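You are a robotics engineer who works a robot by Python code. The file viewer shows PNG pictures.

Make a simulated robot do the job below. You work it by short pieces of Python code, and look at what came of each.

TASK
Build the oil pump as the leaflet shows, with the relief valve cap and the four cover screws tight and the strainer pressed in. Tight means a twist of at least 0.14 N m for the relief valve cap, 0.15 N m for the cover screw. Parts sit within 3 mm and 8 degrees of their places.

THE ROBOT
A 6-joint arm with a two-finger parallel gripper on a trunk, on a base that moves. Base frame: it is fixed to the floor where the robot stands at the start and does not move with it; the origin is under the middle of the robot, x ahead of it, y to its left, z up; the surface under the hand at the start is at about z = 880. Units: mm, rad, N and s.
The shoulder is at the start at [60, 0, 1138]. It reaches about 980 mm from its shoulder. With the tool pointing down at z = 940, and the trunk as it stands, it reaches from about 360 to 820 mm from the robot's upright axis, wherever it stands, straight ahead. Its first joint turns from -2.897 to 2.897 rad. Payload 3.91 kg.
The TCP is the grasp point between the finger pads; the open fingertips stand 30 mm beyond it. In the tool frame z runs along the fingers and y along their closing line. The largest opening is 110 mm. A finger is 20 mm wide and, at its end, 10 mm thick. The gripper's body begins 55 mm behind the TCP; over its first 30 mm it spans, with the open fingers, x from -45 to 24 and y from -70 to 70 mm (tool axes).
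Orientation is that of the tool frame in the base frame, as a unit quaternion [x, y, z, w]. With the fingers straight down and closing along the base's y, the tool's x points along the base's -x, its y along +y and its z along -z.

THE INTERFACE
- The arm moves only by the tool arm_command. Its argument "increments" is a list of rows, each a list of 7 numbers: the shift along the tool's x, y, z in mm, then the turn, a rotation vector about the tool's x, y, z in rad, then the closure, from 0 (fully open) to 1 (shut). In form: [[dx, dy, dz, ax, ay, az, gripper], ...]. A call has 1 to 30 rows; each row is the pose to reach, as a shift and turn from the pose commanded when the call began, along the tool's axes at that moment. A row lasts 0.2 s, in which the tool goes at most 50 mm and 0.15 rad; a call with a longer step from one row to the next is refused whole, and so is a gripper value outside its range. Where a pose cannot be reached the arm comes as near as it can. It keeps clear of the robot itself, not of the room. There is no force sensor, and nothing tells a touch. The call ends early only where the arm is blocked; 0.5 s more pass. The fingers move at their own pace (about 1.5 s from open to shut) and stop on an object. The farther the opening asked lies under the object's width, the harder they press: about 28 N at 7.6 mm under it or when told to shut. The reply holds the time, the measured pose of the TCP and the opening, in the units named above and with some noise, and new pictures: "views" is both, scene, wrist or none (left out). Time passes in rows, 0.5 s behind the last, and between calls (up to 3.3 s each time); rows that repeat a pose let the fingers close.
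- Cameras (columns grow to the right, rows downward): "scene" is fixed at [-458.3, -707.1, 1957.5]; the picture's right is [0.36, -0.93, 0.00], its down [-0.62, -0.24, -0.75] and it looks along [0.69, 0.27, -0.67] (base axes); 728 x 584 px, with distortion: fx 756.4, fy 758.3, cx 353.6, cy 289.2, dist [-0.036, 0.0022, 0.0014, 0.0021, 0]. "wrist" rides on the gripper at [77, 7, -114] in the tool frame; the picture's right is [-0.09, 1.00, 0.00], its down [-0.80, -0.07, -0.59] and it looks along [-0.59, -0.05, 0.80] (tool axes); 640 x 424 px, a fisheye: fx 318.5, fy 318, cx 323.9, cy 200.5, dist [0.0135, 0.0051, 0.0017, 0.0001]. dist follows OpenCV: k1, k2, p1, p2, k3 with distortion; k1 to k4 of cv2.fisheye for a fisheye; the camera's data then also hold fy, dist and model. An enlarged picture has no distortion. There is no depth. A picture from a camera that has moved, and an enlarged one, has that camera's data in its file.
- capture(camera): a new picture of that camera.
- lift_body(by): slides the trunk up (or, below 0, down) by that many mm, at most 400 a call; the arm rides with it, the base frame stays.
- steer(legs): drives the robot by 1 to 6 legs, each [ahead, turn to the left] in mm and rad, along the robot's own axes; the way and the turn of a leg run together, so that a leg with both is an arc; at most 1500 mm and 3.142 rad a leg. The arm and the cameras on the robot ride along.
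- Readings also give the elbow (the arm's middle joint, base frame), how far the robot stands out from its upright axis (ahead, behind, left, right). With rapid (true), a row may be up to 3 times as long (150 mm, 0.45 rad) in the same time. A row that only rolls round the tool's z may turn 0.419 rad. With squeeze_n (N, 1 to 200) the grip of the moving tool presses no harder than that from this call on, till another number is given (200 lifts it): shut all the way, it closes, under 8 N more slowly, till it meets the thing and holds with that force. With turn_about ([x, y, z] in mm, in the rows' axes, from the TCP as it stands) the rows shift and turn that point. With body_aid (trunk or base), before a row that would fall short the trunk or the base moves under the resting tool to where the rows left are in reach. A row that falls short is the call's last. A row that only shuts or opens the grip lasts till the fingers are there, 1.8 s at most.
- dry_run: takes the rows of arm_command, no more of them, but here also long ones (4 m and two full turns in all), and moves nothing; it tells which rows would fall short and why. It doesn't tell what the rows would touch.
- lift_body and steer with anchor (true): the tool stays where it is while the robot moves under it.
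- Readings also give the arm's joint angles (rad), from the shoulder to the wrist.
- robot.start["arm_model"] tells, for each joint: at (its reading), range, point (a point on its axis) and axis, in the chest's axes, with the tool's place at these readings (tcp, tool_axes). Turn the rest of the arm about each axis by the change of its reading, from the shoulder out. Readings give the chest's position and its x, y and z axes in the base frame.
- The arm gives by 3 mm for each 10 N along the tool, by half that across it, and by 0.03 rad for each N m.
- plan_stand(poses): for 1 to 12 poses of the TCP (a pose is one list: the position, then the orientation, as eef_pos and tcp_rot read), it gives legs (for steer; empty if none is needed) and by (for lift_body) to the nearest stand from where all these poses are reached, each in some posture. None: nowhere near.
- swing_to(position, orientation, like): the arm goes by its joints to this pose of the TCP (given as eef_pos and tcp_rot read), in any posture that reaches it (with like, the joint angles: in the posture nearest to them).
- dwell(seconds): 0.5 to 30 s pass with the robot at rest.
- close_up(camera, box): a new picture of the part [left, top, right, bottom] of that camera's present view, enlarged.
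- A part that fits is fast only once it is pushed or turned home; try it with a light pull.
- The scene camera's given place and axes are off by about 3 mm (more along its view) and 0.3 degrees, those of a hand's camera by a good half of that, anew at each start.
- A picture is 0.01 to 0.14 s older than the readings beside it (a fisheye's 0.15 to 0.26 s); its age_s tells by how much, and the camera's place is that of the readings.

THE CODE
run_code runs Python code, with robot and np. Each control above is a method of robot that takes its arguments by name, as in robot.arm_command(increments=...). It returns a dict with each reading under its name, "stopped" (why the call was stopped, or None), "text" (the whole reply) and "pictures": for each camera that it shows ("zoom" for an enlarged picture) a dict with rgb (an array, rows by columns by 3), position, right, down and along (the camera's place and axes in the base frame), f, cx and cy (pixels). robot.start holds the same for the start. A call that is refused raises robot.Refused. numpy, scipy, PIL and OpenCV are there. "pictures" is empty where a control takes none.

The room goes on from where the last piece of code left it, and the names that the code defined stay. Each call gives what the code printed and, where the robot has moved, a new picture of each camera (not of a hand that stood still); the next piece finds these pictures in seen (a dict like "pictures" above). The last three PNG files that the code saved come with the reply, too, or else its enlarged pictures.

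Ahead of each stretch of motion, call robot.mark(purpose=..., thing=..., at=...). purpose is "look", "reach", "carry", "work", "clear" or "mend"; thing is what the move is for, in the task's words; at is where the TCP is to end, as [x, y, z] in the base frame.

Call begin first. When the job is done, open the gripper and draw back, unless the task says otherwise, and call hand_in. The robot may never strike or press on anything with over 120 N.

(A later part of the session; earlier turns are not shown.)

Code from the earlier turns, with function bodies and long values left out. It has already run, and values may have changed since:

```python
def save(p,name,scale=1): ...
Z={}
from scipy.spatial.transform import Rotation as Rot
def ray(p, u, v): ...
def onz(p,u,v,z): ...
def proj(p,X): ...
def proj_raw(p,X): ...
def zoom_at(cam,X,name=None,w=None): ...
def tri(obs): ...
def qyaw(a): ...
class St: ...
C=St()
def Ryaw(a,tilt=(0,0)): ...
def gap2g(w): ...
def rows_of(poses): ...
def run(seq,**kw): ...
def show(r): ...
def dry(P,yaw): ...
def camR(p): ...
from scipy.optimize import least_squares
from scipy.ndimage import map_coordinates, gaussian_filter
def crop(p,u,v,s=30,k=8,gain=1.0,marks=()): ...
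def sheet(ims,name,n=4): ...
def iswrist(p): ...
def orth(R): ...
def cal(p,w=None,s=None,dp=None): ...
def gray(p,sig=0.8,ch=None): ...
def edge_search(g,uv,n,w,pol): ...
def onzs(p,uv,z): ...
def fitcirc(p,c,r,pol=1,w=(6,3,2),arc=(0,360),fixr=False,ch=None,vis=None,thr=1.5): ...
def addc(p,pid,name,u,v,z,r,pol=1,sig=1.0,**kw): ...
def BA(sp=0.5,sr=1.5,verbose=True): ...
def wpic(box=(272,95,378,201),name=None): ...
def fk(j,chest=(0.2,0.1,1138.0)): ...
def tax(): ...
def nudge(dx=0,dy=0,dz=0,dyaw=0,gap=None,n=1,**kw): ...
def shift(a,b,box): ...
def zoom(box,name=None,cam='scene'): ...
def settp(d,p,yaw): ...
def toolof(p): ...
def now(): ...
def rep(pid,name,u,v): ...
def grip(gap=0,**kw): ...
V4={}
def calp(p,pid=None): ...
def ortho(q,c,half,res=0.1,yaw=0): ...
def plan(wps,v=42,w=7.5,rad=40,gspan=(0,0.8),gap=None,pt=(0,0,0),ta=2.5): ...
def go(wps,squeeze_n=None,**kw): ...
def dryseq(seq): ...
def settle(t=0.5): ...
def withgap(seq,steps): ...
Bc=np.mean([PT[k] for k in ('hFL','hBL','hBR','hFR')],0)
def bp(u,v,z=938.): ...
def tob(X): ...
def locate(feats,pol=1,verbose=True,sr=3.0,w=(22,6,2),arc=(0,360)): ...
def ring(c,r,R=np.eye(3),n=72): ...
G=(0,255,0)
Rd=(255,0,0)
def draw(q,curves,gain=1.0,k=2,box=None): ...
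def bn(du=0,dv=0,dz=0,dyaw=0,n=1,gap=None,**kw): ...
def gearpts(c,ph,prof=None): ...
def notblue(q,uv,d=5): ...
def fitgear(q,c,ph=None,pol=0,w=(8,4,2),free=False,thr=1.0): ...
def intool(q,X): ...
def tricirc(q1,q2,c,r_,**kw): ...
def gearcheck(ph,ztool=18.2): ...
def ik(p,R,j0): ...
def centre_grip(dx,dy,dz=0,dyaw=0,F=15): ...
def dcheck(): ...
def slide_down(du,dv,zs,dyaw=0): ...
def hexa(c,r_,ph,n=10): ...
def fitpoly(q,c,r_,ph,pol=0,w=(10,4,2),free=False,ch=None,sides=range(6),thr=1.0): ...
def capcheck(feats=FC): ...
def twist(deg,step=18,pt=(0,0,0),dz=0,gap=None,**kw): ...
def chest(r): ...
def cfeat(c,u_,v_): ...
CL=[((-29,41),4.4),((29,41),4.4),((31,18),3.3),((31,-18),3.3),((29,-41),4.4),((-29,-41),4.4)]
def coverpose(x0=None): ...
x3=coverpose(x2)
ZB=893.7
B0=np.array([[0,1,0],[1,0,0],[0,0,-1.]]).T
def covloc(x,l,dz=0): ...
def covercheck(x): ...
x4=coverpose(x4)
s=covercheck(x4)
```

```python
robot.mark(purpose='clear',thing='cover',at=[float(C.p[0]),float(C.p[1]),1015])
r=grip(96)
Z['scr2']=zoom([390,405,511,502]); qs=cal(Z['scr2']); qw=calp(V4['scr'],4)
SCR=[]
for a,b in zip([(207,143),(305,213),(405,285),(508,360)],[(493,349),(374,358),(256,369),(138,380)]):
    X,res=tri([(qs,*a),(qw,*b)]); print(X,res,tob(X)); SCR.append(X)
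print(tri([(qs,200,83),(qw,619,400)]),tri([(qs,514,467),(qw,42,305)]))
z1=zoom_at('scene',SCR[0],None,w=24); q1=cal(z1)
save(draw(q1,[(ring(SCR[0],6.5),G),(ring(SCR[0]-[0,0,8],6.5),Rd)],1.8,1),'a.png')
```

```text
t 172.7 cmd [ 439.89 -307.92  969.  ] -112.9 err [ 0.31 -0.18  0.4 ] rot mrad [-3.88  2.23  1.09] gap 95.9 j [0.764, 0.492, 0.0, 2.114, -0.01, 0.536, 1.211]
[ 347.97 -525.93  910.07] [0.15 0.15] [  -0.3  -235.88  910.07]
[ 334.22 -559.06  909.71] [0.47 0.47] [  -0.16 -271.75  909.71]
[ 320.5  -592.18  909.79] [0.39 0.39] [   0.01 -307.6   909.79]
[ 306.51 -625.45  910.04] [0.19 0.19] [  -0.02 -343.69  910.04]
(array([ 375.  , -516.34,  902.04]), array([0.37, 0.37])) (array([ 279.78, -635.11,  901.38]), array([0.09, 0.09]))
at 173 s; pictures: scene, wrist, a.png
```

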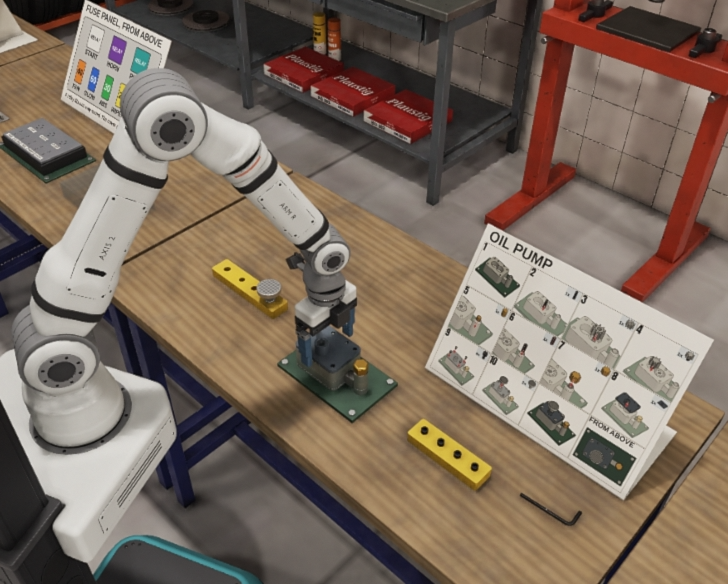

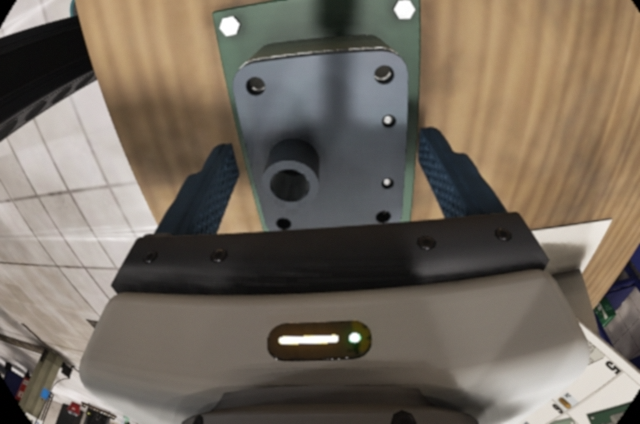

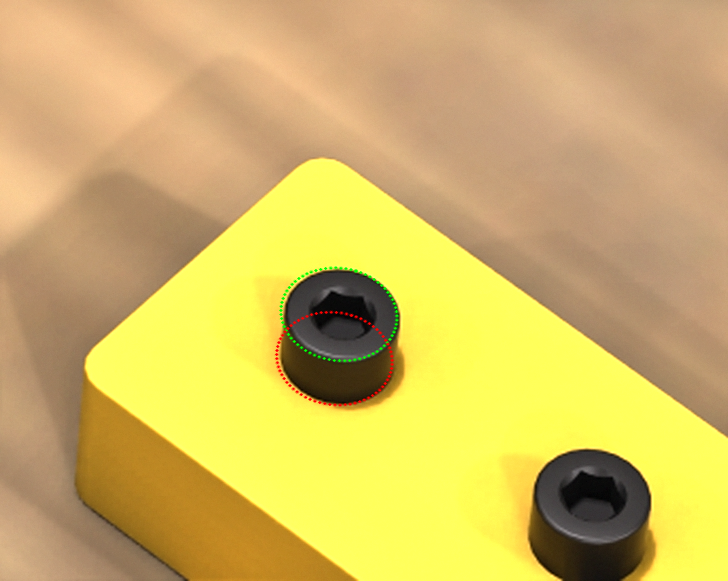

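```python
SCR=[bp(0,v,910) for v in (-235.9,-271.8,-307.7,-343.7)]
def reach_screw(i,yaw,zt=934.0):
    X=SCR[i]; p0=C.p.copy(); robot.mark(purpose='reach',thing='cover screw',at=[float(X[0]),float(X[1]),933])
    dy=yaw-C.yaw
    seq=plan([(p0[0],p0[1],1016,C.yaw+0.1*dy),(X[0],X[1],1005,yaw-0.2*dy),(X[0],X[1],zt,yaw)],rad=18,v=40,w=8.3)
    k=next(j for j,s_ in enumerate(seq) if s_[0][2]>1004)
    r=run(withgap(seq,{k:25})); settle(); return r
def headfit(X,rtop=6.5):
    p=wpic(); q=cal(p); s=zoom_at('scene',X,None,w=24); return p,q,s
r=reach_screw(0,5)
p,q,s=headfit(SCR[0]); qs=cal(s)
c=fitcirc(q,SCR[0]-[0,0,8],6.5,pol=1,arc=(C.yaw+110,C.yaw+250),fixr=True,w=(25,6,2)); c2=fitcirc(q,SCR[0]-[0,0,0.5],6.5,pol=1,arc=(C.yaw-70,C.yaw+70),fixr=True,w=(25,6,2))
print(c,intool(q,c[0]),c2,intool(q,c2[0]))
save(np.hstack([draw(q,[(ring(c[0],6.5),G),(ring(c2[0],6.5),Rd)],1.6,1)[:581],draw(qs,[(np.array([C.p+C.R.apply([sx*9.63,sy*13.2,29.63]) for sx in(1,-1) for sy in (1,-1)]),G)],1.6,1)]),'a.png')
sc=zoom_at('scene',Bc+[0,0,10],'b.png',w=70); qc=cal(sc); COV={}
for l,r_ in CL:
    cc=fitcirc(qc,bp(*l,946),r_,pol=0,w=(5,3,2),thr=0.6); COV[l]=cc[0]; print(l,tob(cc[0])-[*l,946],round(cc[1],2),round(cc[2],3),cc[3])
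```

```text
t 176.5 cmd [ 348.24 -526.06  934.  ] 5.0 err [1.26 0.66 0.9 ] rot mrad [1.91 2.09 2.76] gap 25.5 j [1.159, 0.773, 0.0, 1.667, -0.002, 0.703, -1.248]
(array([ 347.27, -527.13,  902.  ]), 6.5, 0.02158791799165849, 90) [ 1.05 -0.98 32.  ] (array([ 346.97, -527.09,  909.5 ]), 6.5, 0.030799636297704325, 77) [ 1.35 -0.91 24.5 ]
(-29, 41) [-0.13 -0.53  0.  ] 4.46 0.045 90
(29, 41) [-0.18 -0.57  0.  ] 4.46 0.004 90
(31, 18) [-0.13 -0.55  0.  ] 3.37 0.031 84
(31, -18) [-0.1  -0.56  0.  ] 3.38 0.025 83
(29, -41) [-0.06 -0.55  0.  ] 4.46 0.023 90
(-29, -41) [-0.   -0.53  0.  ] 4.47 0.044 89
at 177 s; pictures: scene, wrist, a.png, b.png
```

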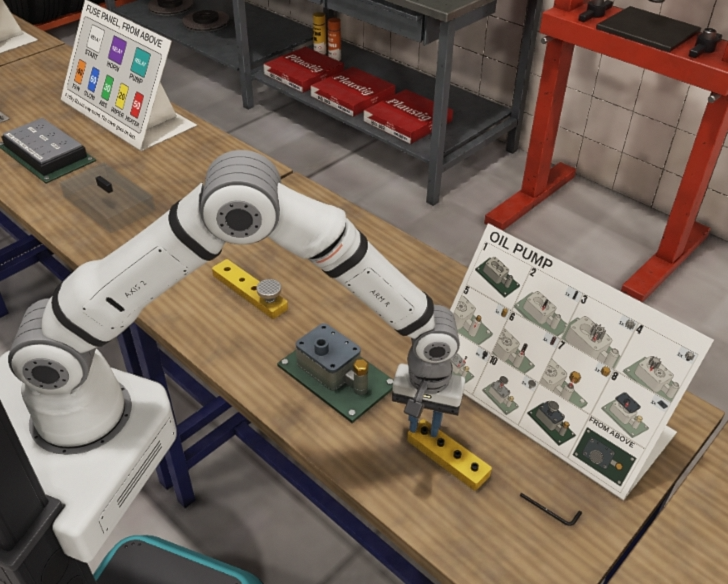

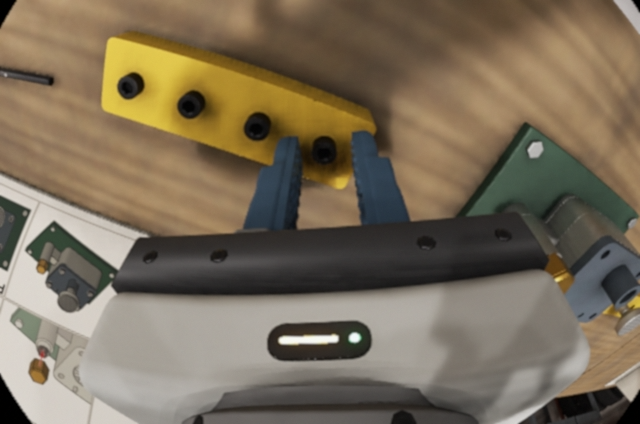

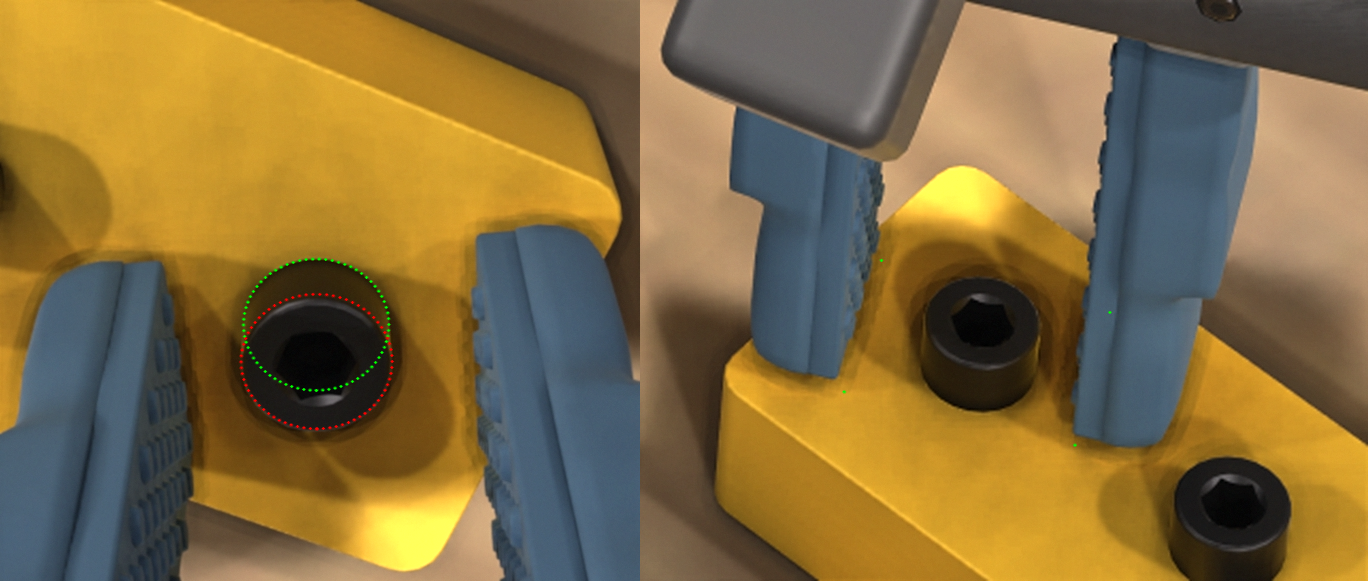

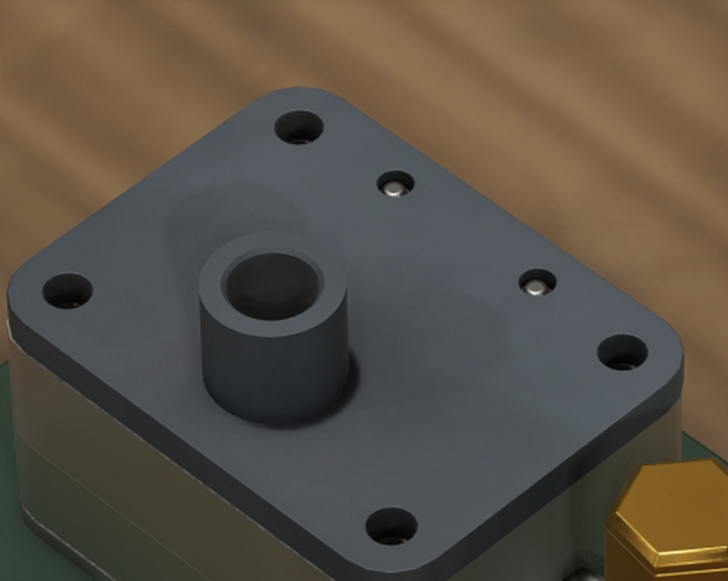

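```python
qs=cal(Z['scr2']); 
def fithead(q,X,w=(14,5,2)):
    """silhouette of the head: the top's far rim and the foot's near rim"""
    g=gray(q,0.8); X=np.array(X,float); d=(q['position']-X)[:2]; a0=np.arctan2(d[1],d[0])
    a=np.r_[a0+np.radians(np.linspace(-75,75,40)),a0+np.pi+np.radians(np.linspace(-75,75,40))]; dz=np.r_[np.full(40,-7.85),np.full(40,-0.4)]
    E=np.c_[np.cos(a),np.sin(a),0*a]; mod=lambda x:np.array([x[0],x[1],X[2]])+(6.5+x[2])*E+dz[:,None]*[0,0,1]
    x=np.r_[X[:2],0]
    for ww in w:
        uv=proj(q,mod(x)); t=proj(q,mod(x)+0.1*np.c_[-E[:,1],E[:,0],0*a])-uv; n=np.c_[t[:,1],-t[:,0]]; n/=np.linalg.norm(n,axis=1)[:,None]; n*=np.sign(((proj(q,mod(x)+0.1*E)-uv)*n).sum(1))[:,None]
        e,st,ok=edge_search(g,uv,n,ww,1); ok&=(st>0.8)&notblue(q,e,2); sc=np.linalg.norm(t,axis=1).mean()*10
        o=least_squares(lambda x:np.r_[(((proj(q,mod(x))-e)*n).sum(1)/sc)[ok],x[2]*0.3],x,loss='soft_l1',f_scale=0.06); x=o.x
    return np.array([x[0],x[1],X[2]]),round(x[2],2),round(float(np.median(np.abs(o.fun))),3),int(ok.sum())
for i in range(4):
    z=zoom_at('scene',SCR[i],None,w=24); h=fithead(cal(z),SCR[i]); print(i,tob(h[0]),h[1:]); SCR[i]=h[0]
def screwloc(ids):
    ob=[]
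    for i in ids:
        p=zoom_at('wrist',SCR[i]-[0,0,4],None); q=cal(p); h=fithead(q,SCR[i],w=(24,6,2)); print('  ',i,h[0]-SCR[i],h[1:])
        if h[2]<0.08 and abs(h[1])<0.3: ob.append((p,proj(q,h[0]-[0,0,4]),SCR[i]-[0,0,4]))
    o=least_squares(lambda dp:np.concatenate([(proj(cal(p,dp=dp),X)-uv)/0.7 for p,uv,X in ob]+[dp[:3]/1.2,dp[3:]/3]),np.zeros(6)); C.dp=o.x
    q=cal(ob[0][0],dp=o.x); print('dp',o.x,'res',np.abs(o.fun[:-6]).max()); X=intool(q,SCR[ids[0]]); print('head top in tool',X); return X
Xs=screwloc([0,1,2,3])
```

```text
0 [  -0.03 -236.17  910.  ] (np.float64(-0.04), 0.026, 78)
1 [   0.07 -272.13  910.  ] (np.float64(0.02), 0.029, 80)
2 [   0.13 -308.12  910.  ] (np.float64(0.02), 0.027, 80)
3 [   0.18 -344.12  910.  ] (np.float64(0.03), 0.026, 80)
   0 [-1.04 -0.81  0.  ] (np.float64(-0.13), 0.024, 75)
   1 [-0.98 -0.5   0.  ] (np.float64(-0.06), 0.021, 79)
   2 [-1.01 -0.29  0.  ] (np.float64(-0.06), 0.022, 80)
   3 [-1.02 -0.06  0.  ] (np.float64(-0.06), 0.026, 80)
dp [ 0.52  0.77  0.95  0.42 -0.21  2.62] res 0.5751830587531361
head top in tool [ 0.74 -0.96 24.95]
at 177 s; pictures: 573_zoom.png, 575_zoom.png, 577_zoom.png
```

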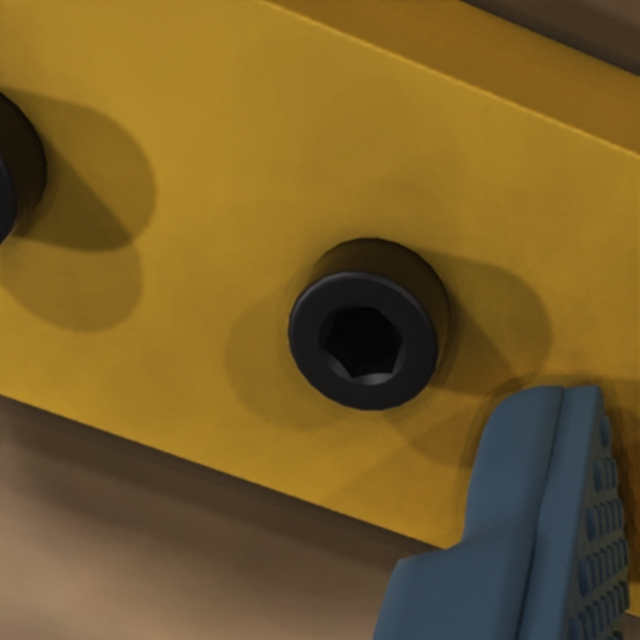

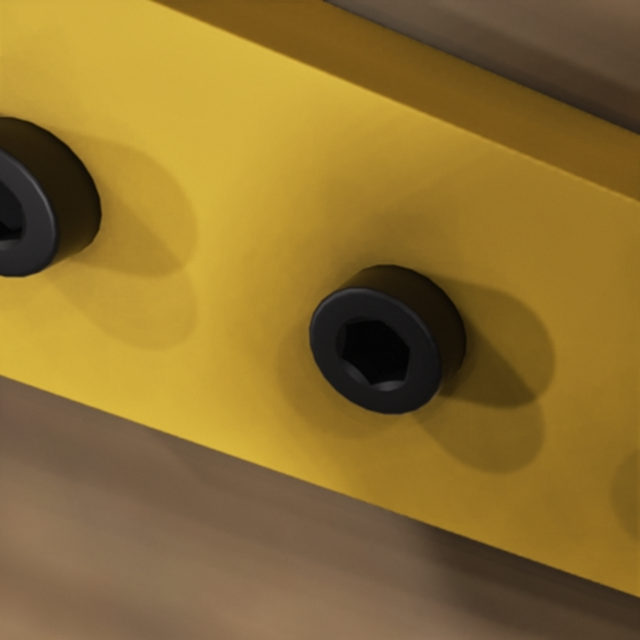

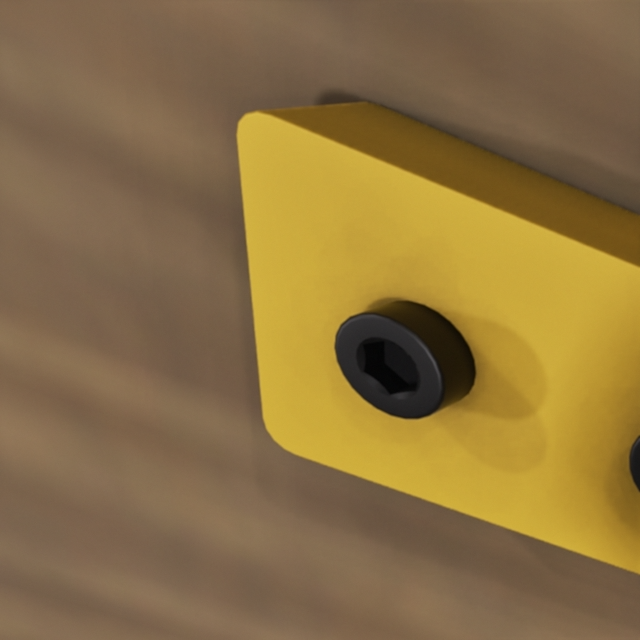

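```python
r=centre_grip(0.55,-0.7,-2.3,F=11)
assert 11<r['finger_gap']<13.5
settle(); Xs=screwloc([1,2,3]); q=cal(wpic(),dp=C.dp); h=fithead(q,SCR[0]); print('held',intool(q,h[0]),h[1:],'tip z',q['t'][2]-30); pA=q
robot.mark(purpose='carry',thing='cover screw',at=[float(x) for x in bp(-29,41,980)])
r=nudge(0,0,26,n=4); print(settle(1.0)['finger_gap']); pB=wpic(); s=zoom_at('scene',SCR[0]+[0,0,14],None,w=30)
top=C.p+C.dp[:3]+C.R.apply(intool(pA,h[0]))
save(np.hstack([draw(pA,[],2,1)[:581,120:520],draw(pB,[],2,1)[:581,120:520],draw(cal(s),[(ring(top-[0,0,24],3.8),G),(ring(top,6.5),G)],1.6,1)]),'a.png')
```

```text
t 178.6 cmd [ 347.75 -526.81  931.7 ] 5.0 err [-0.25 -0.19  0.3 ] rot mrad [0.   0.   2.76] gap 12.6 j [1.164, 0.78, 0.0, 1.663, -0.002, 0.702, -1.25]
   1 [0.17 0.49 0.  ] (np.float64(-0.05), 0.022, 79)
   2 [0.22 0.7  0.  ] (np.float64(-0.03), 0.022, 80)
   3 [0.21 0.84 0.  ] (np.float64(-0.04), 0.004, 80)
dp [-0.48 -0.35  0.61 -0.38  0.21  0.88] res 0.42736745430634726
head top in tool [ 15.78 -31.06  22.32]
held [-0.89 -0.01 22.31] (np.float64(-0.08), 0.017, 69) tip z 902.3083822374538
t 180.3 cmd [ 347.75 -526.81  957.7 ] 5.0 err [-1.65 -0.89  0.3 ] rot mrad [0.   0.   2.76] gap 12.6 j [1.164, 0.735, 0.0, 1.663, -0.002, 0.747, -1.25]
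12.6
at 181 s; pictures: scene, wrist, a.png
```

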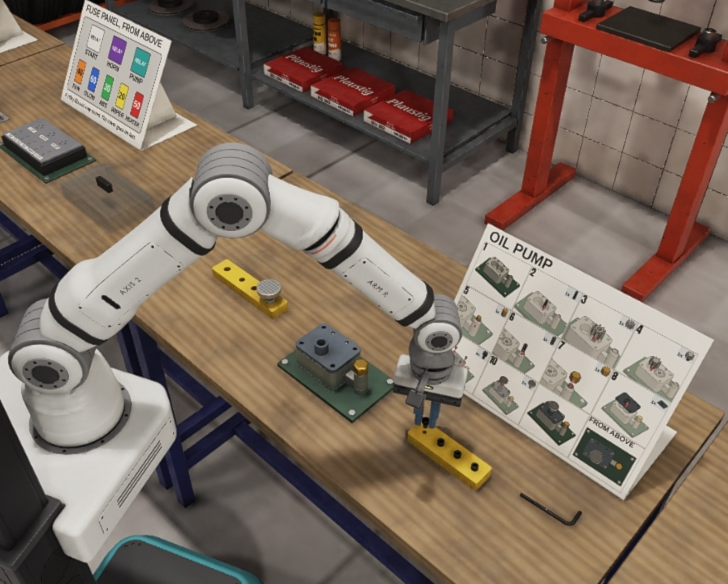

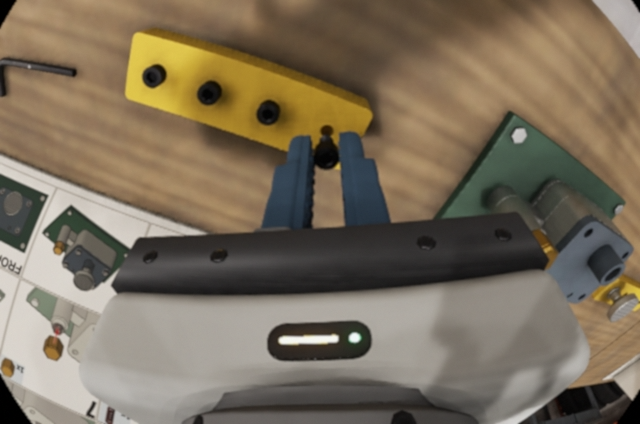

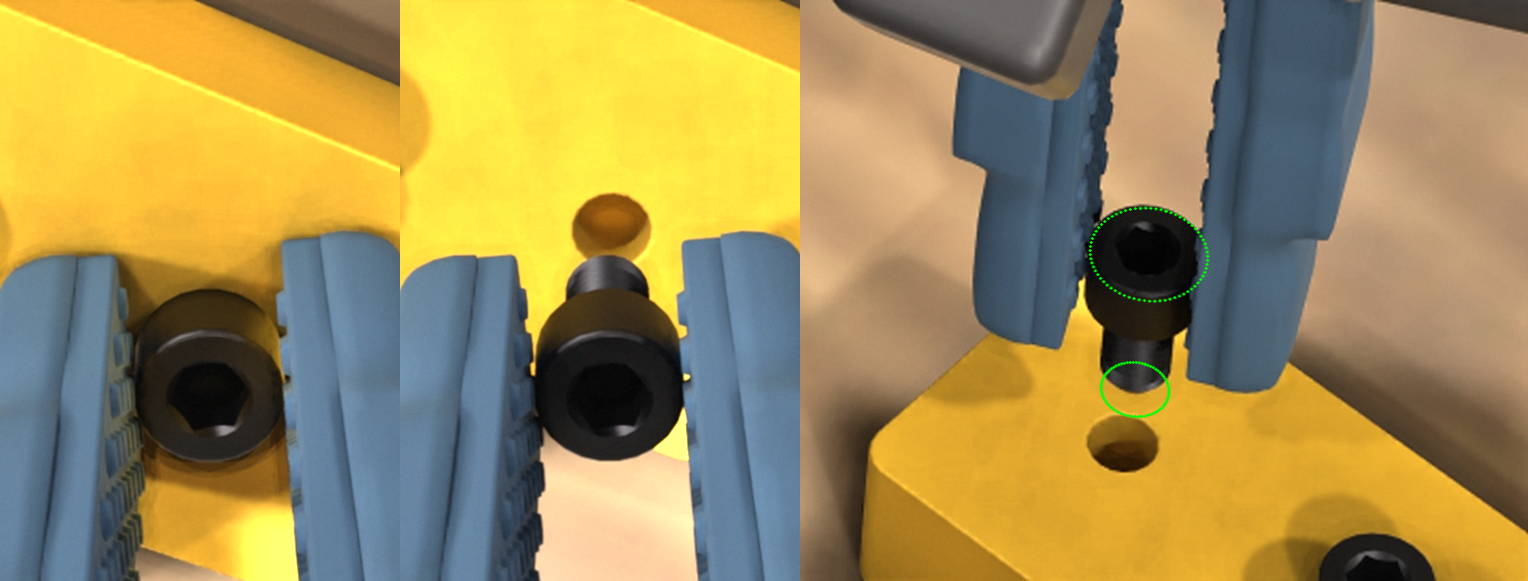

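```python
HP=np.array([-0.89,0,22.3])
def hole(l): return bp(l[0],l[1]-0.15,946)
def j1deg(X): return np.degrees(np.arctan2(-X[1],X[0]-120))
def carry_screw(l):
    X=hole(l); yaw=166-j1deg(X); p0=C.p+C.R.apply([HP[0],HP[1],0]); dy=yaw-C.yaw
    robot.mark(purpose='carry',thing='cover screw',at=[float(X[0]),float(X[1]),980])
    seq=plan([(p0[0],p0[1],1022,C.yaw+0.2*dy),(X[0],X[1],1026,yaw-0.1*dy),(X[0],X[1],948+HP[2]+20.3,yaw)],rad=22,v=36,w=8.3,pt=(HP[0],HP[1],0))
    r=run(seq); print(settle()['finger_gap'])
DONE=[]
def covfeats(skip=()): return [(COV[l],r_+0.05,dict(pol=0,thr=0.6,w=(18,5,2))) for l,r_ in CL if l not in skip and l not in DONE]
def locate2(feats,bolts=((-51,67),(51,67),(-51,-111),(51,-111)),sr=3.0):
    raw=robot.capture(camera='wrist')['pictures']['wrist']; raw['tp']=(C.p.copy(),C.R.as_matrix()); rc=cal(raw); ob=[]
    def pic(c):
        u,v=proj_raw(rc,c)
        if not(12<u<628 and 10<v<222): return None
        l=np.clip(u-53,0,534); t=np.clip(v-53,0,318); return zoom([l,t,l+106,t+106],None,'wrist')
    for c,r_,kw in feats:
        p=pic(c)
        if p is None: continue
        q=cal(p)
        if not notblue2(q,ring(c,r_+1,n=16)): continue
        with np.errstate(all='ignore'): cc,rr,e,n=fitcirc(q,c,r_,**kw)
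        if e<0.07 and abs(rr-r_)<0.2 and n>60: ob.append((p,proj(q,cc),np.array(c),0.6))
    nh=len(ob)
    for l in bolts:
        X=bp(*l,ZB); p=pic(X)
        if p is None: continue
        q=cal(p)
        try: h=fitpoly(q,X,6.45,37.2,pol=-1,w=(18,6,2),free=True)
        except Exception: continue
        if h[3]<0.06 and h[4]>55 and abs(h[1]-6.45)<0.2: ob.append((p,proj(q,h[0]),X,1.5))
    o=least_squares(lambda dp:np.concatenate([(proj(cal(p,dp=dp),X)-uv)/sg for p,uv,X,sg in ob]+[dp[:3]/1.5,dp[3:]/sr]),np.zeros(6),loss='soft_l1',f_scale=2); C.dp=o.x
    sd=np.sqrt(np.diag(np.linalg.inv(o.jac.T@o.jac)))
    t=C.p+o.x[:3]; R=Rot.from_rotvec(o.x[3:]*1e-3).as_matrix()@C.R.as_matrix()
    print('holes',nh,'bolts',len(ob)-nh,'dp',o.x,'sd',sd[[0,1,2,5]],'res',np.round(np.abs(o.fun[:-6]).max(),1) if ob else None,'tip',tob(t+R@[0,0,30]))
    return t,R
def notblue2(q,P):
    uv=proj(q,P); im=q['rgb'].astype(float); u=np.clip(uv[:,0].round().astype(int),0,im.shape[1]-1); v=np.clip(uv[:,1].round().astype(int),0,im.shape[0]-1)
    px=im[v,u]; return ((px[:,2]/(px[:,0]+1))>1.55).sum()<=2
def screwview(l,t,R,name='a.png'):
    p=wpic(); q=cal(p,dp=C.dp); s=zoom_at('scene',hole(l)+[0,0,6],None,w=30); qs=cal(s)
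    top=t+R@HP; tipc=t+R@(HP+[0,0,20.3]); print('screw tip',tob(tipc)-[*l,946])
    cs=[(ring(top-[0,0,.4],6.5),G),(ring(tipc+[0,0,1.2],3.85),G),(ring(COV[l],4.45),Rd)]
    save(np.hstack([draw(q,cs,2.2,2,(170,140,490,500)),draw(qs,cs,2.2,2,(190,110,540,470))]),name); return tob(tipc)-[*l,946]
l=(-29,41); carry_screw(l); t,R=locate2(covfeats([l])); e=screwview(l,t,R)
```

```text
t 185.2 cmd [ 429.11 -260.37  990.6 ] 125.92 err [ 0.89 -0.13 -0.9 ] rot mrad [ 6.26 -0.95  3.13] gap 12.6 j [0.703, 0.384, 0.0, 2.225, 0.003, 0.534, -2.906]
12.6
holes 3 bolts 2 dp [-0.33 -0.29  0.14  0.7  -1.76  1.92] sd [0.13 0.12 0.22 0.85] res 3.1 tip [-28.39  40.03 960.74]
screw tip [-0.13 -0.49  2.14]
at 186 s; pictures: scene, wrist, a.png
```

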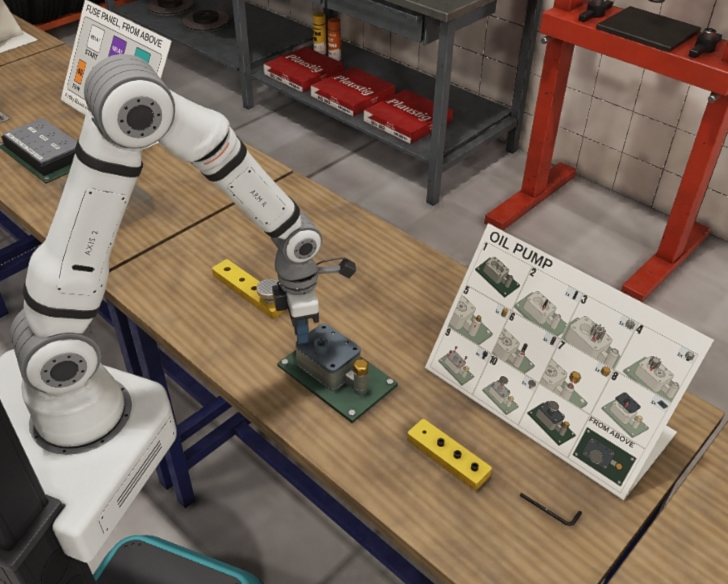

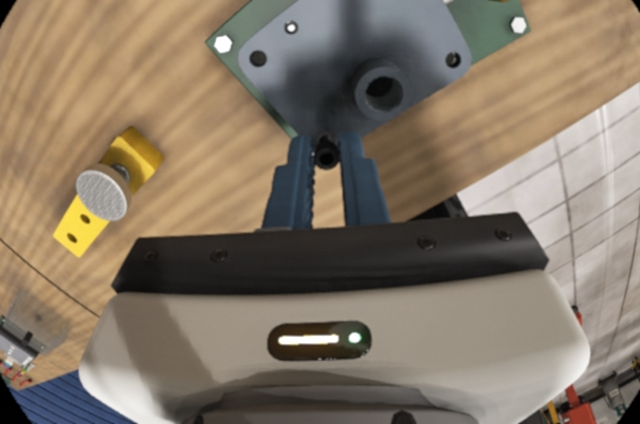

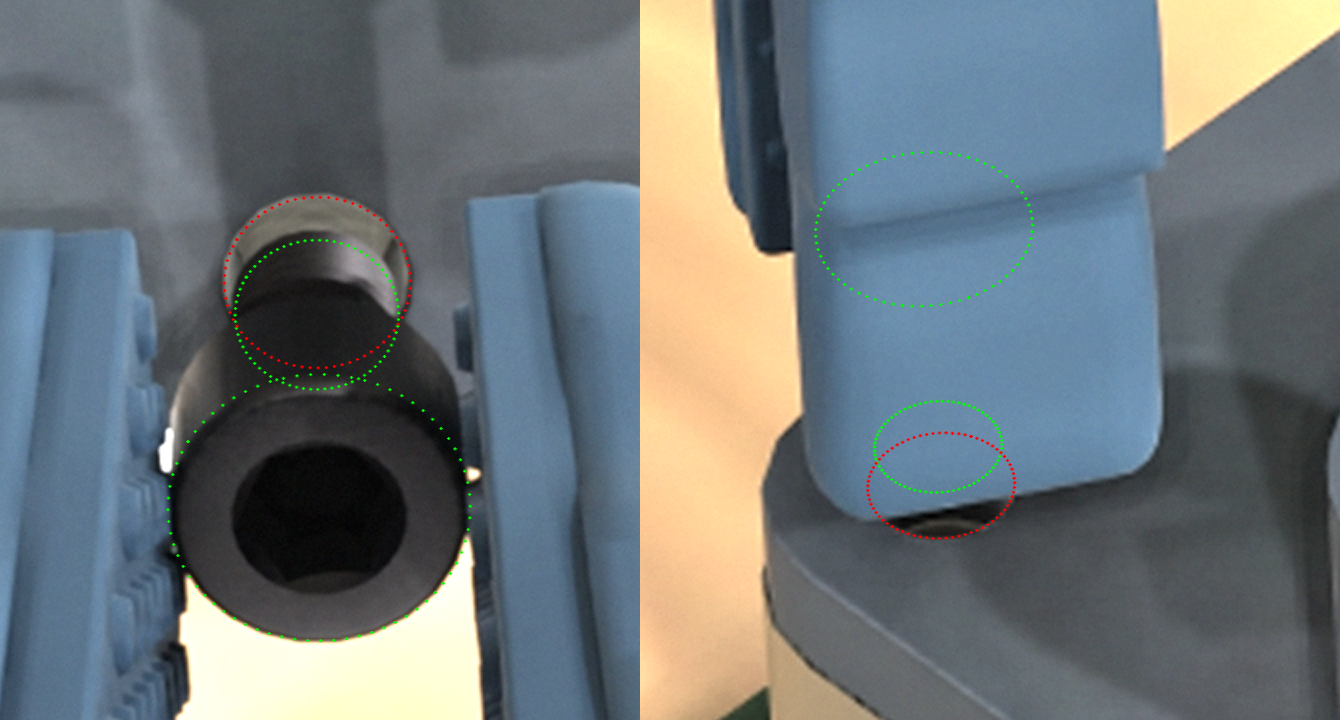

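```python
r=slide_down(0.05,0.1,(1,3,5.5,8,10,11.3,12)); settle(); t,R=locate2(covfeats([l])); e=screwview(l,t,R)
```

```text
t 187.2 cmd [ 429.19 -260.3   978.6 ] 125.92 err [-0.09 -0.6   3.  ] rot mrad [ 4.47 -0.04  1.34] gap 12.6 j [0.702, 0.405, 0.0, 2.231, 0.003, 0.51, -2.902]
holes 3 bolts 1 dp [-0.43 -0.09  2.91  1.93 -1.42  0.28] sd [0.1  0.1  0.19 0.74] res 1.0 tip [-28.54  40.31 951.51]
screw tip [-0.29 -0.2  -7.09]
at 188 s; pictures: scene, wrist, a.png
```

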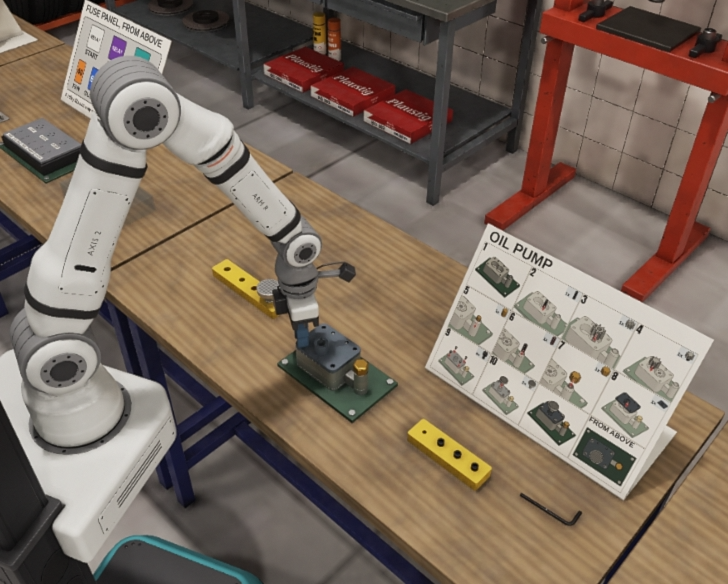

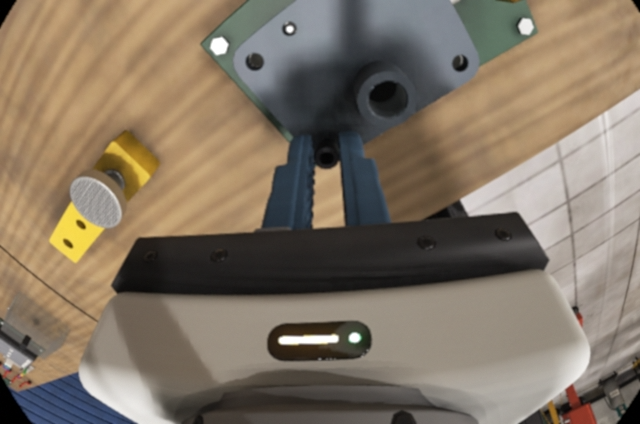

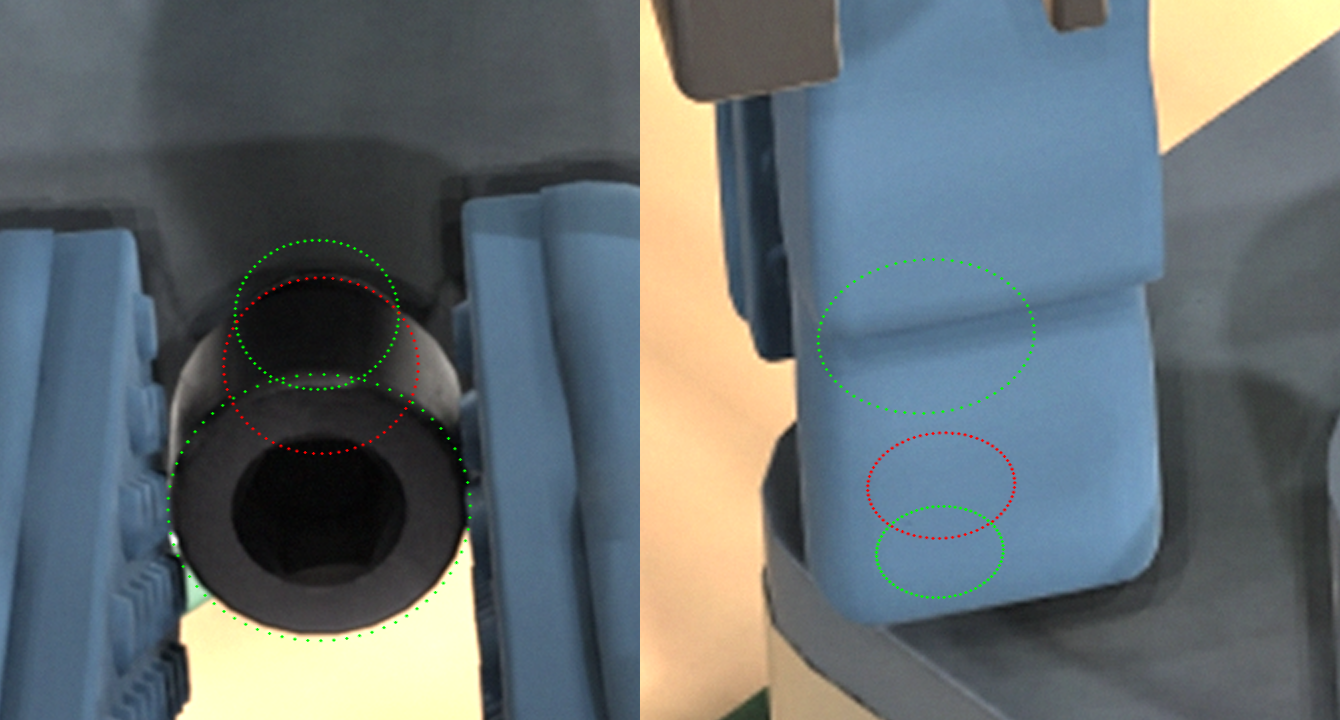

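```python
def socket(q,X,ph=None):
    """hexagon socket's angle (deg, mod 60) from the head's top at X"""
    gy,gx=np.gradient(gray(q,1.2)); best=[]
    for a in np.arange(0,60,1.):
        P=hexa(X-np.array([0,0,0.4]),3.6,a,8); uv=proj(q,P); k=np.arange(48)//8; an=np.radians(a+30+60*k); n=proj(q,P+0.1*np.c_[np.cos(an),np.sin(an),0*an])-uv; n/=np.linalg.norm(n,axis=1)[:,None]
        s_=map_coordinates(gx,uv.T[::-1],order=1)*n[:,0]+map_coordinates(gy,uv.T[::-1],order=1)*n[:,1]; best.append(np.sqrt(np.clip(s_,0,None)).sum())
    return int(np.argmax(best))
def headview(name=None):
    p=wpic(); return draw(p,[],3.0,2,(220,250,440,500))
robot.mark(purpose='work',thing='cover screw',at=[float(x) for x in hole(l)+[0,0,31]])
h0=headview()
r=twist(166,step=20,pt=(-0.75,0,0)); settle(); t,R=locate2(covfeats([l])); h1=headview()
save(np.hstack([h0,h1]),'a.png')
```

```text
t 190.1 cmd [ 428.18 -259.21  978.6 ] -40.08 err [-1.18  1.01  1.7 ] rot mrad [ 1.37  3.76 -0.26] gap 12.5 j [0.7, 0.407, 0.0, 2.236, -0.003, 0.506, 0.002]
holes 1 bolts 3 dp [-1.07  0.63  1.45  3.89  0.85 -0.05] sd [0.16 0.27 0.22 1.41] res 1.3 tip [-30.85  41.37 950.05]
at 191 s; pictures: scene, wrist, a.png
```

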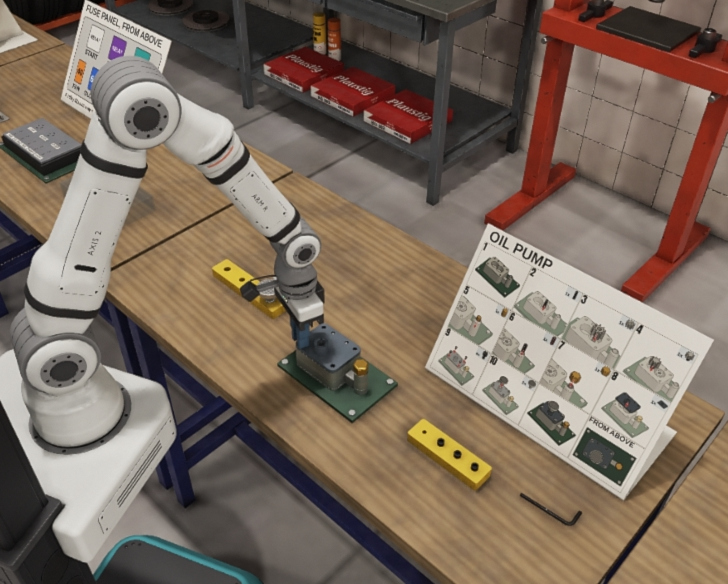

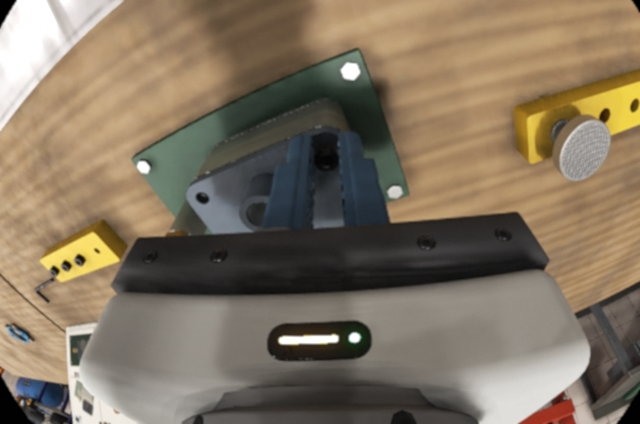

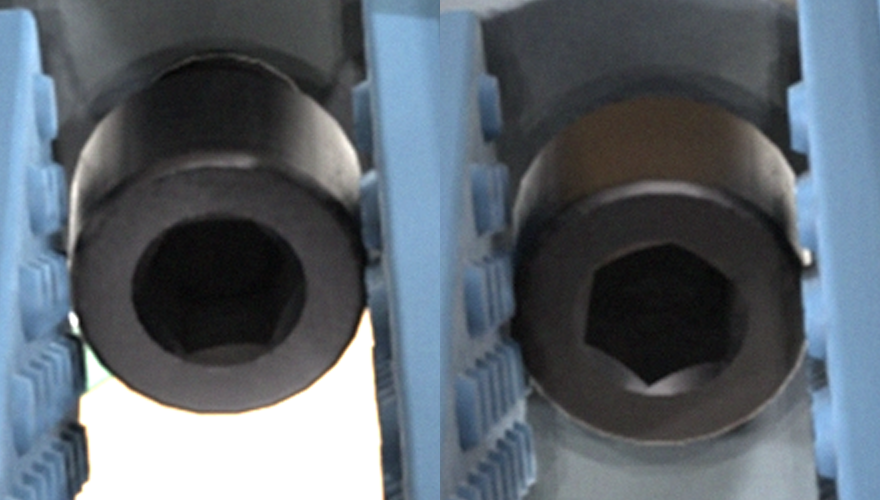

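```python
def headz(l,t,R,z0):
    """height of the head's top from the wrist picture, given that it is on the hole's axis"""
    p=wpic(); q=cal(p,dp=C.dp); X=bp(*l,z0); c=fitcirc(q,X-[0,0,0.0],3.75,pol=1,w=(16,5,2),thr=0.4)
    az=C.yaw; c2=fitcirc(q,c[0]-[0,0,.4],6.5,pol=0,arc=(az-65,az+65),fixr=True,w=(6,2),thr=0.4); d=ray(q,*proj(q,c2[0])); o=q['position']
    s_=((X-o)[:2]@d[:2])/(d[:2]@d[:2]); P=o+s_*d; P[2]+=0.4; print('head top',tob(P)-[*l,954],'in tool',intool(q,P),'fit',round(c2[2],3),c2[3],'socket',socket(q,P),(socket(q,P)-C.yaw)%60); return P,q
P,q=headz(l,t,R,958)
s=zoom_at('scene',hole(l)+[0,0,6],None,w=30); qs=cal(s)
cs=[(ring(P-[0,0,.4],6.5),G),(ring(P-[0,0,7.85],6.5),Rd)]
save(np.hstack([draw(q,cs,2.5,2,(170,140,490,500)),draw(qs,cs,2.5,2,(190,110,540,470))]),'a.png')
```

```text
head top [-0.09 -0.22  3.79] in tool [-1.83 -0.02 22.26] fit 0.035 86 socket 8 48.07825611334026
at 191 s; pictures: a.png
```

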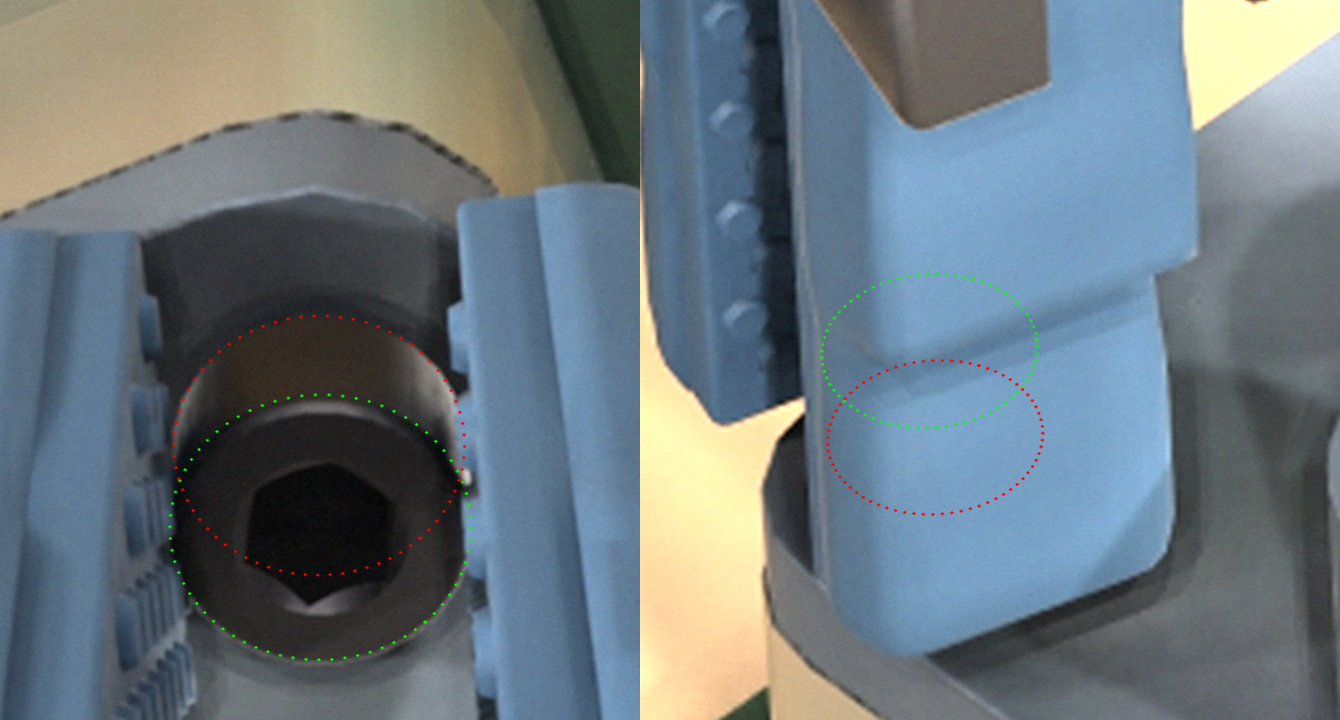

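```python
ex,ey=tax(); tg=bp(*l,C.p[2]+0.6)+1.6*ex
r=run([(tg,C.yaw,1.0,C.tilt),(tg,C.yaw,1.0,C.tilt)],squeeze_n=24); settle(); t,R=locate2(covfeats([l])); P,q=headz(l,t,R,957.8); h0=headview()
r=twist(50,step=15,pt=(-1.6,0,0)); settle(); t,R=locate2(covfeats([l])); P,q=headz(l,t,R,957.8); h1=headview()
save(np.hstack([h0,h1]),'a.png')
```

```text
t 191.0 cmd [ 427.42 -258.48  979.2 ] -40.08 err [-0.52  0.38  1.1 ] rot mrad [-3.76  1.37 -0.95] gap 12.0 j [0.7, 0.403, 0.0, 2.239, -0.005, 0.499, 0.005]
holes 1 bolts 3 dp [-0.23 -0.15  0.96  1.5   0.17  2.09] sd [0.16 0.25 0.22 1.4 ] res 1.2 tip [-30.71  41.28 950.16]
head top [-0.1  -0.26  4.24] in tool [-1.69 -0.04 21.92] fit 0.033 85 socket 9 49.07825611334026
t 192.9 cmd [ 428.64 -257.91  979.2 ] -90.08 err [-0.14 -1.29 -0.4 ] rot mrad [0.   0.   1.37] gap 12.0 j [0.698, 0.405, 0.0, 2.236, -0.002, 0.503, 0.873]
holes 2 bolts 2 dp [-0.36 -0.02  0.29  1.16 -2.69  0.89] sd [0.17 0.26 0.27 1.86] res 1.6 tip [-29.88  42.39 949.49]
head top [-0.36 -0.12  3.77] in tool [-1.58 -0.08 21.72] fit 0.049 68 socket 19 49.07825611334026
at 193 s; pictures: scene, wrist, a.png
```

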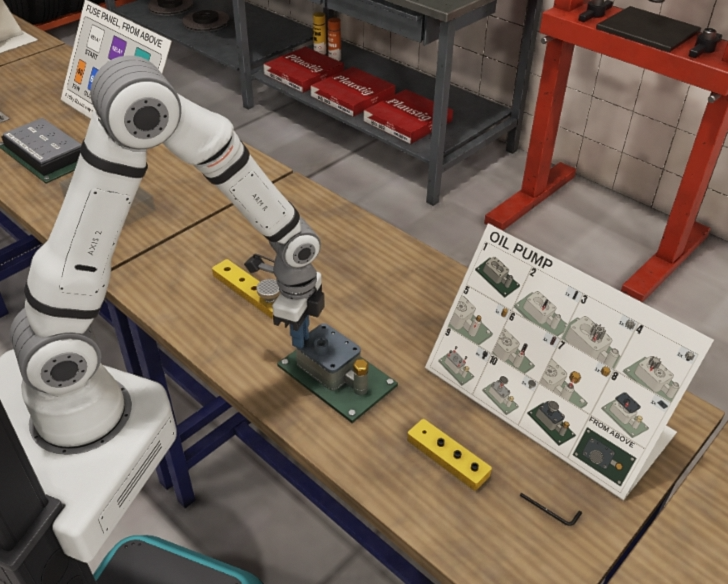

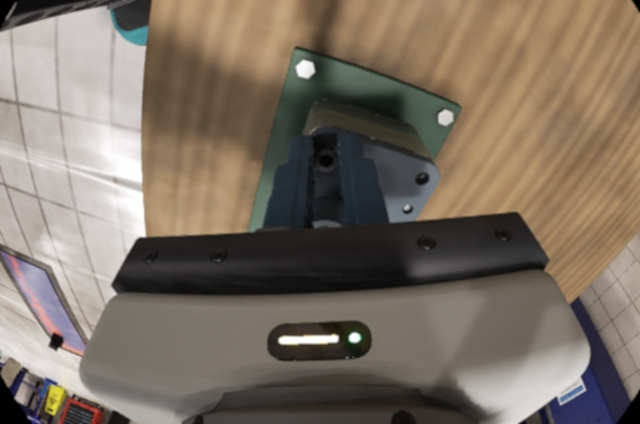

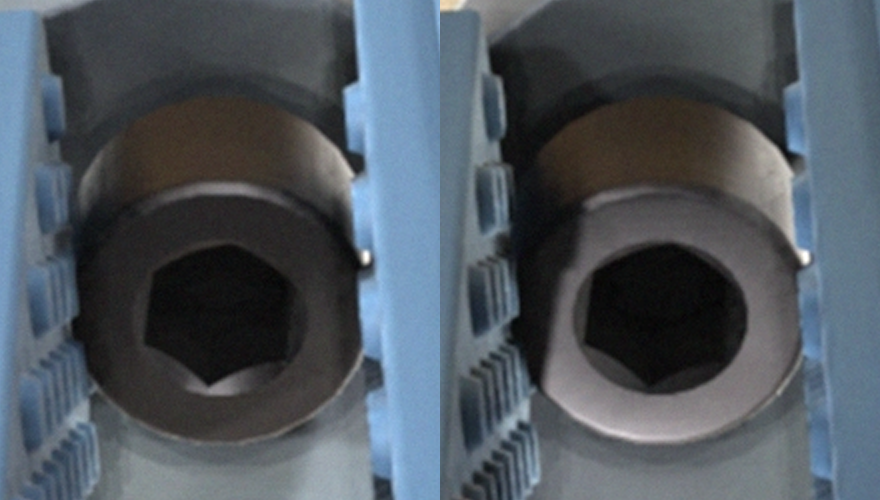

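```python
r=twist(116,step=20,pt=(-1.6,0,0)); settle(); t,R=locate2(covfeats([l])); P,q=headz(l,t,R,957.4)
def regrip(l,ztip,deg=332,F=24,pre=0.5,off=(0,0)):
    X=bp(l[0]+off[0],l[1]+off[1],ztip+30)
    run([(C.p,C.yaw,gap2g(20),C.tilt),(X,C.yaw,gap2g(20),C.tilt)])
    twist(-deg,step=23.5)
    return run([(C.p,C.yaw,1.0,C.tilt)]+([(C.p-[0,0,pre],C.yaw,1.0,C.tilt)] if pre else []),squeeze_n=F)
r=regrip(l,950.0); t,R=locate2(covfeats([l])); P,q=headz(l,t,R,957.2); h0=headview()
r=twist(332,step=21); settle(); t,R=locate2(covfeats([l])); P,q=headz(l,t,R,956.2); h1=headview()
save(np.hstack([h0,h1]),'a.png')
```

```text
t 195.1 cmd [ 430.08 -260.22  979.2 ] -206.08 err [ 0.22 -0.08 -1.5 ] rot mrad [ 0.9   3.9  -0.85] gap 12.0 j [0.7, 0.408, 0.0, 2.231, -0.003, 0.506, 2.902]
holes 3 bolts 1 dp [-0.32 -0.23  0.19  1.1   1.1  -0.83] sd [0.08 0.09 0.22 0.66] res 0.7 tip [-27.65  40.59 949.39]
head top [-0.04 -0.32  4.15] in tool [-1.41 -0.01 21.24] fit 0.023 90 socket 23 49.078256113340274
t 196.6 cmd [ 428.64 -259.51  980.  ] -206.08 err [-0.14  0.81  0.5 ] rot mrad [-1.05  4.35 -0.85] gap 20.1 j [0.7, 0.403, 0.0, 2.234, -0.003, 0.506, 2.901]
t 200.2 cmd [ 428.64 -259.51  980.  ] 125.92 err [ 0.06 -0.79  0.  ] rot mrad [-1.74  5.38  1.34] gap 20.1 j [0.698, 0.403, 0.0, 2.234, -0.009, 0.506, -2.89]
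t 201.2 cmd [ 428.64 -259.51  979.5 ] 125.92 err [ 0.16 -0.49  0.3 ] rot mrad [-0.84  7.16  1.34] gap 11.9 j [0.698, 0.405, 0.0, 2.234, -0.009, 0.506, -2.89]
holes 3 bolts 2 dp [-0.71  0.36  0.93 -1.03  0.86  1.86] sd [0.08 0.08 0.17 0.66] res 0.7 tip [-29.81  41.02 950.43]
head top [-0.23 -0.32  3.95] in tool [ 0.68  0.   22.47] fit 0.021 90 socket 21 15.078256113340274
t 205.0 cmd [ 428.64 -259.51  979.5 ] -206.08 err [-0.44 -0.69 -0.6 ] rot mrad [ 2.4   1.5  -0.85] gap 11.8 j [0.702, 0.407, 0.0, 2.234, 0.002, 0.503, 2.892]
holes 4 bolts 1 dp [-0.78  0.08 -0.34  1.35  0.01  0.17] sd [0.07 0.09 0.23 0.61] res 1.6 tip [-29.77  40.81 949.16]
head top [-0.04 -0.27  2.84] in tool [ 0.73  0.02 22.32] fit 0.023 90 socket 49 15.078256113340274
at 205 s; pictures: scene, wrist, a.png
```

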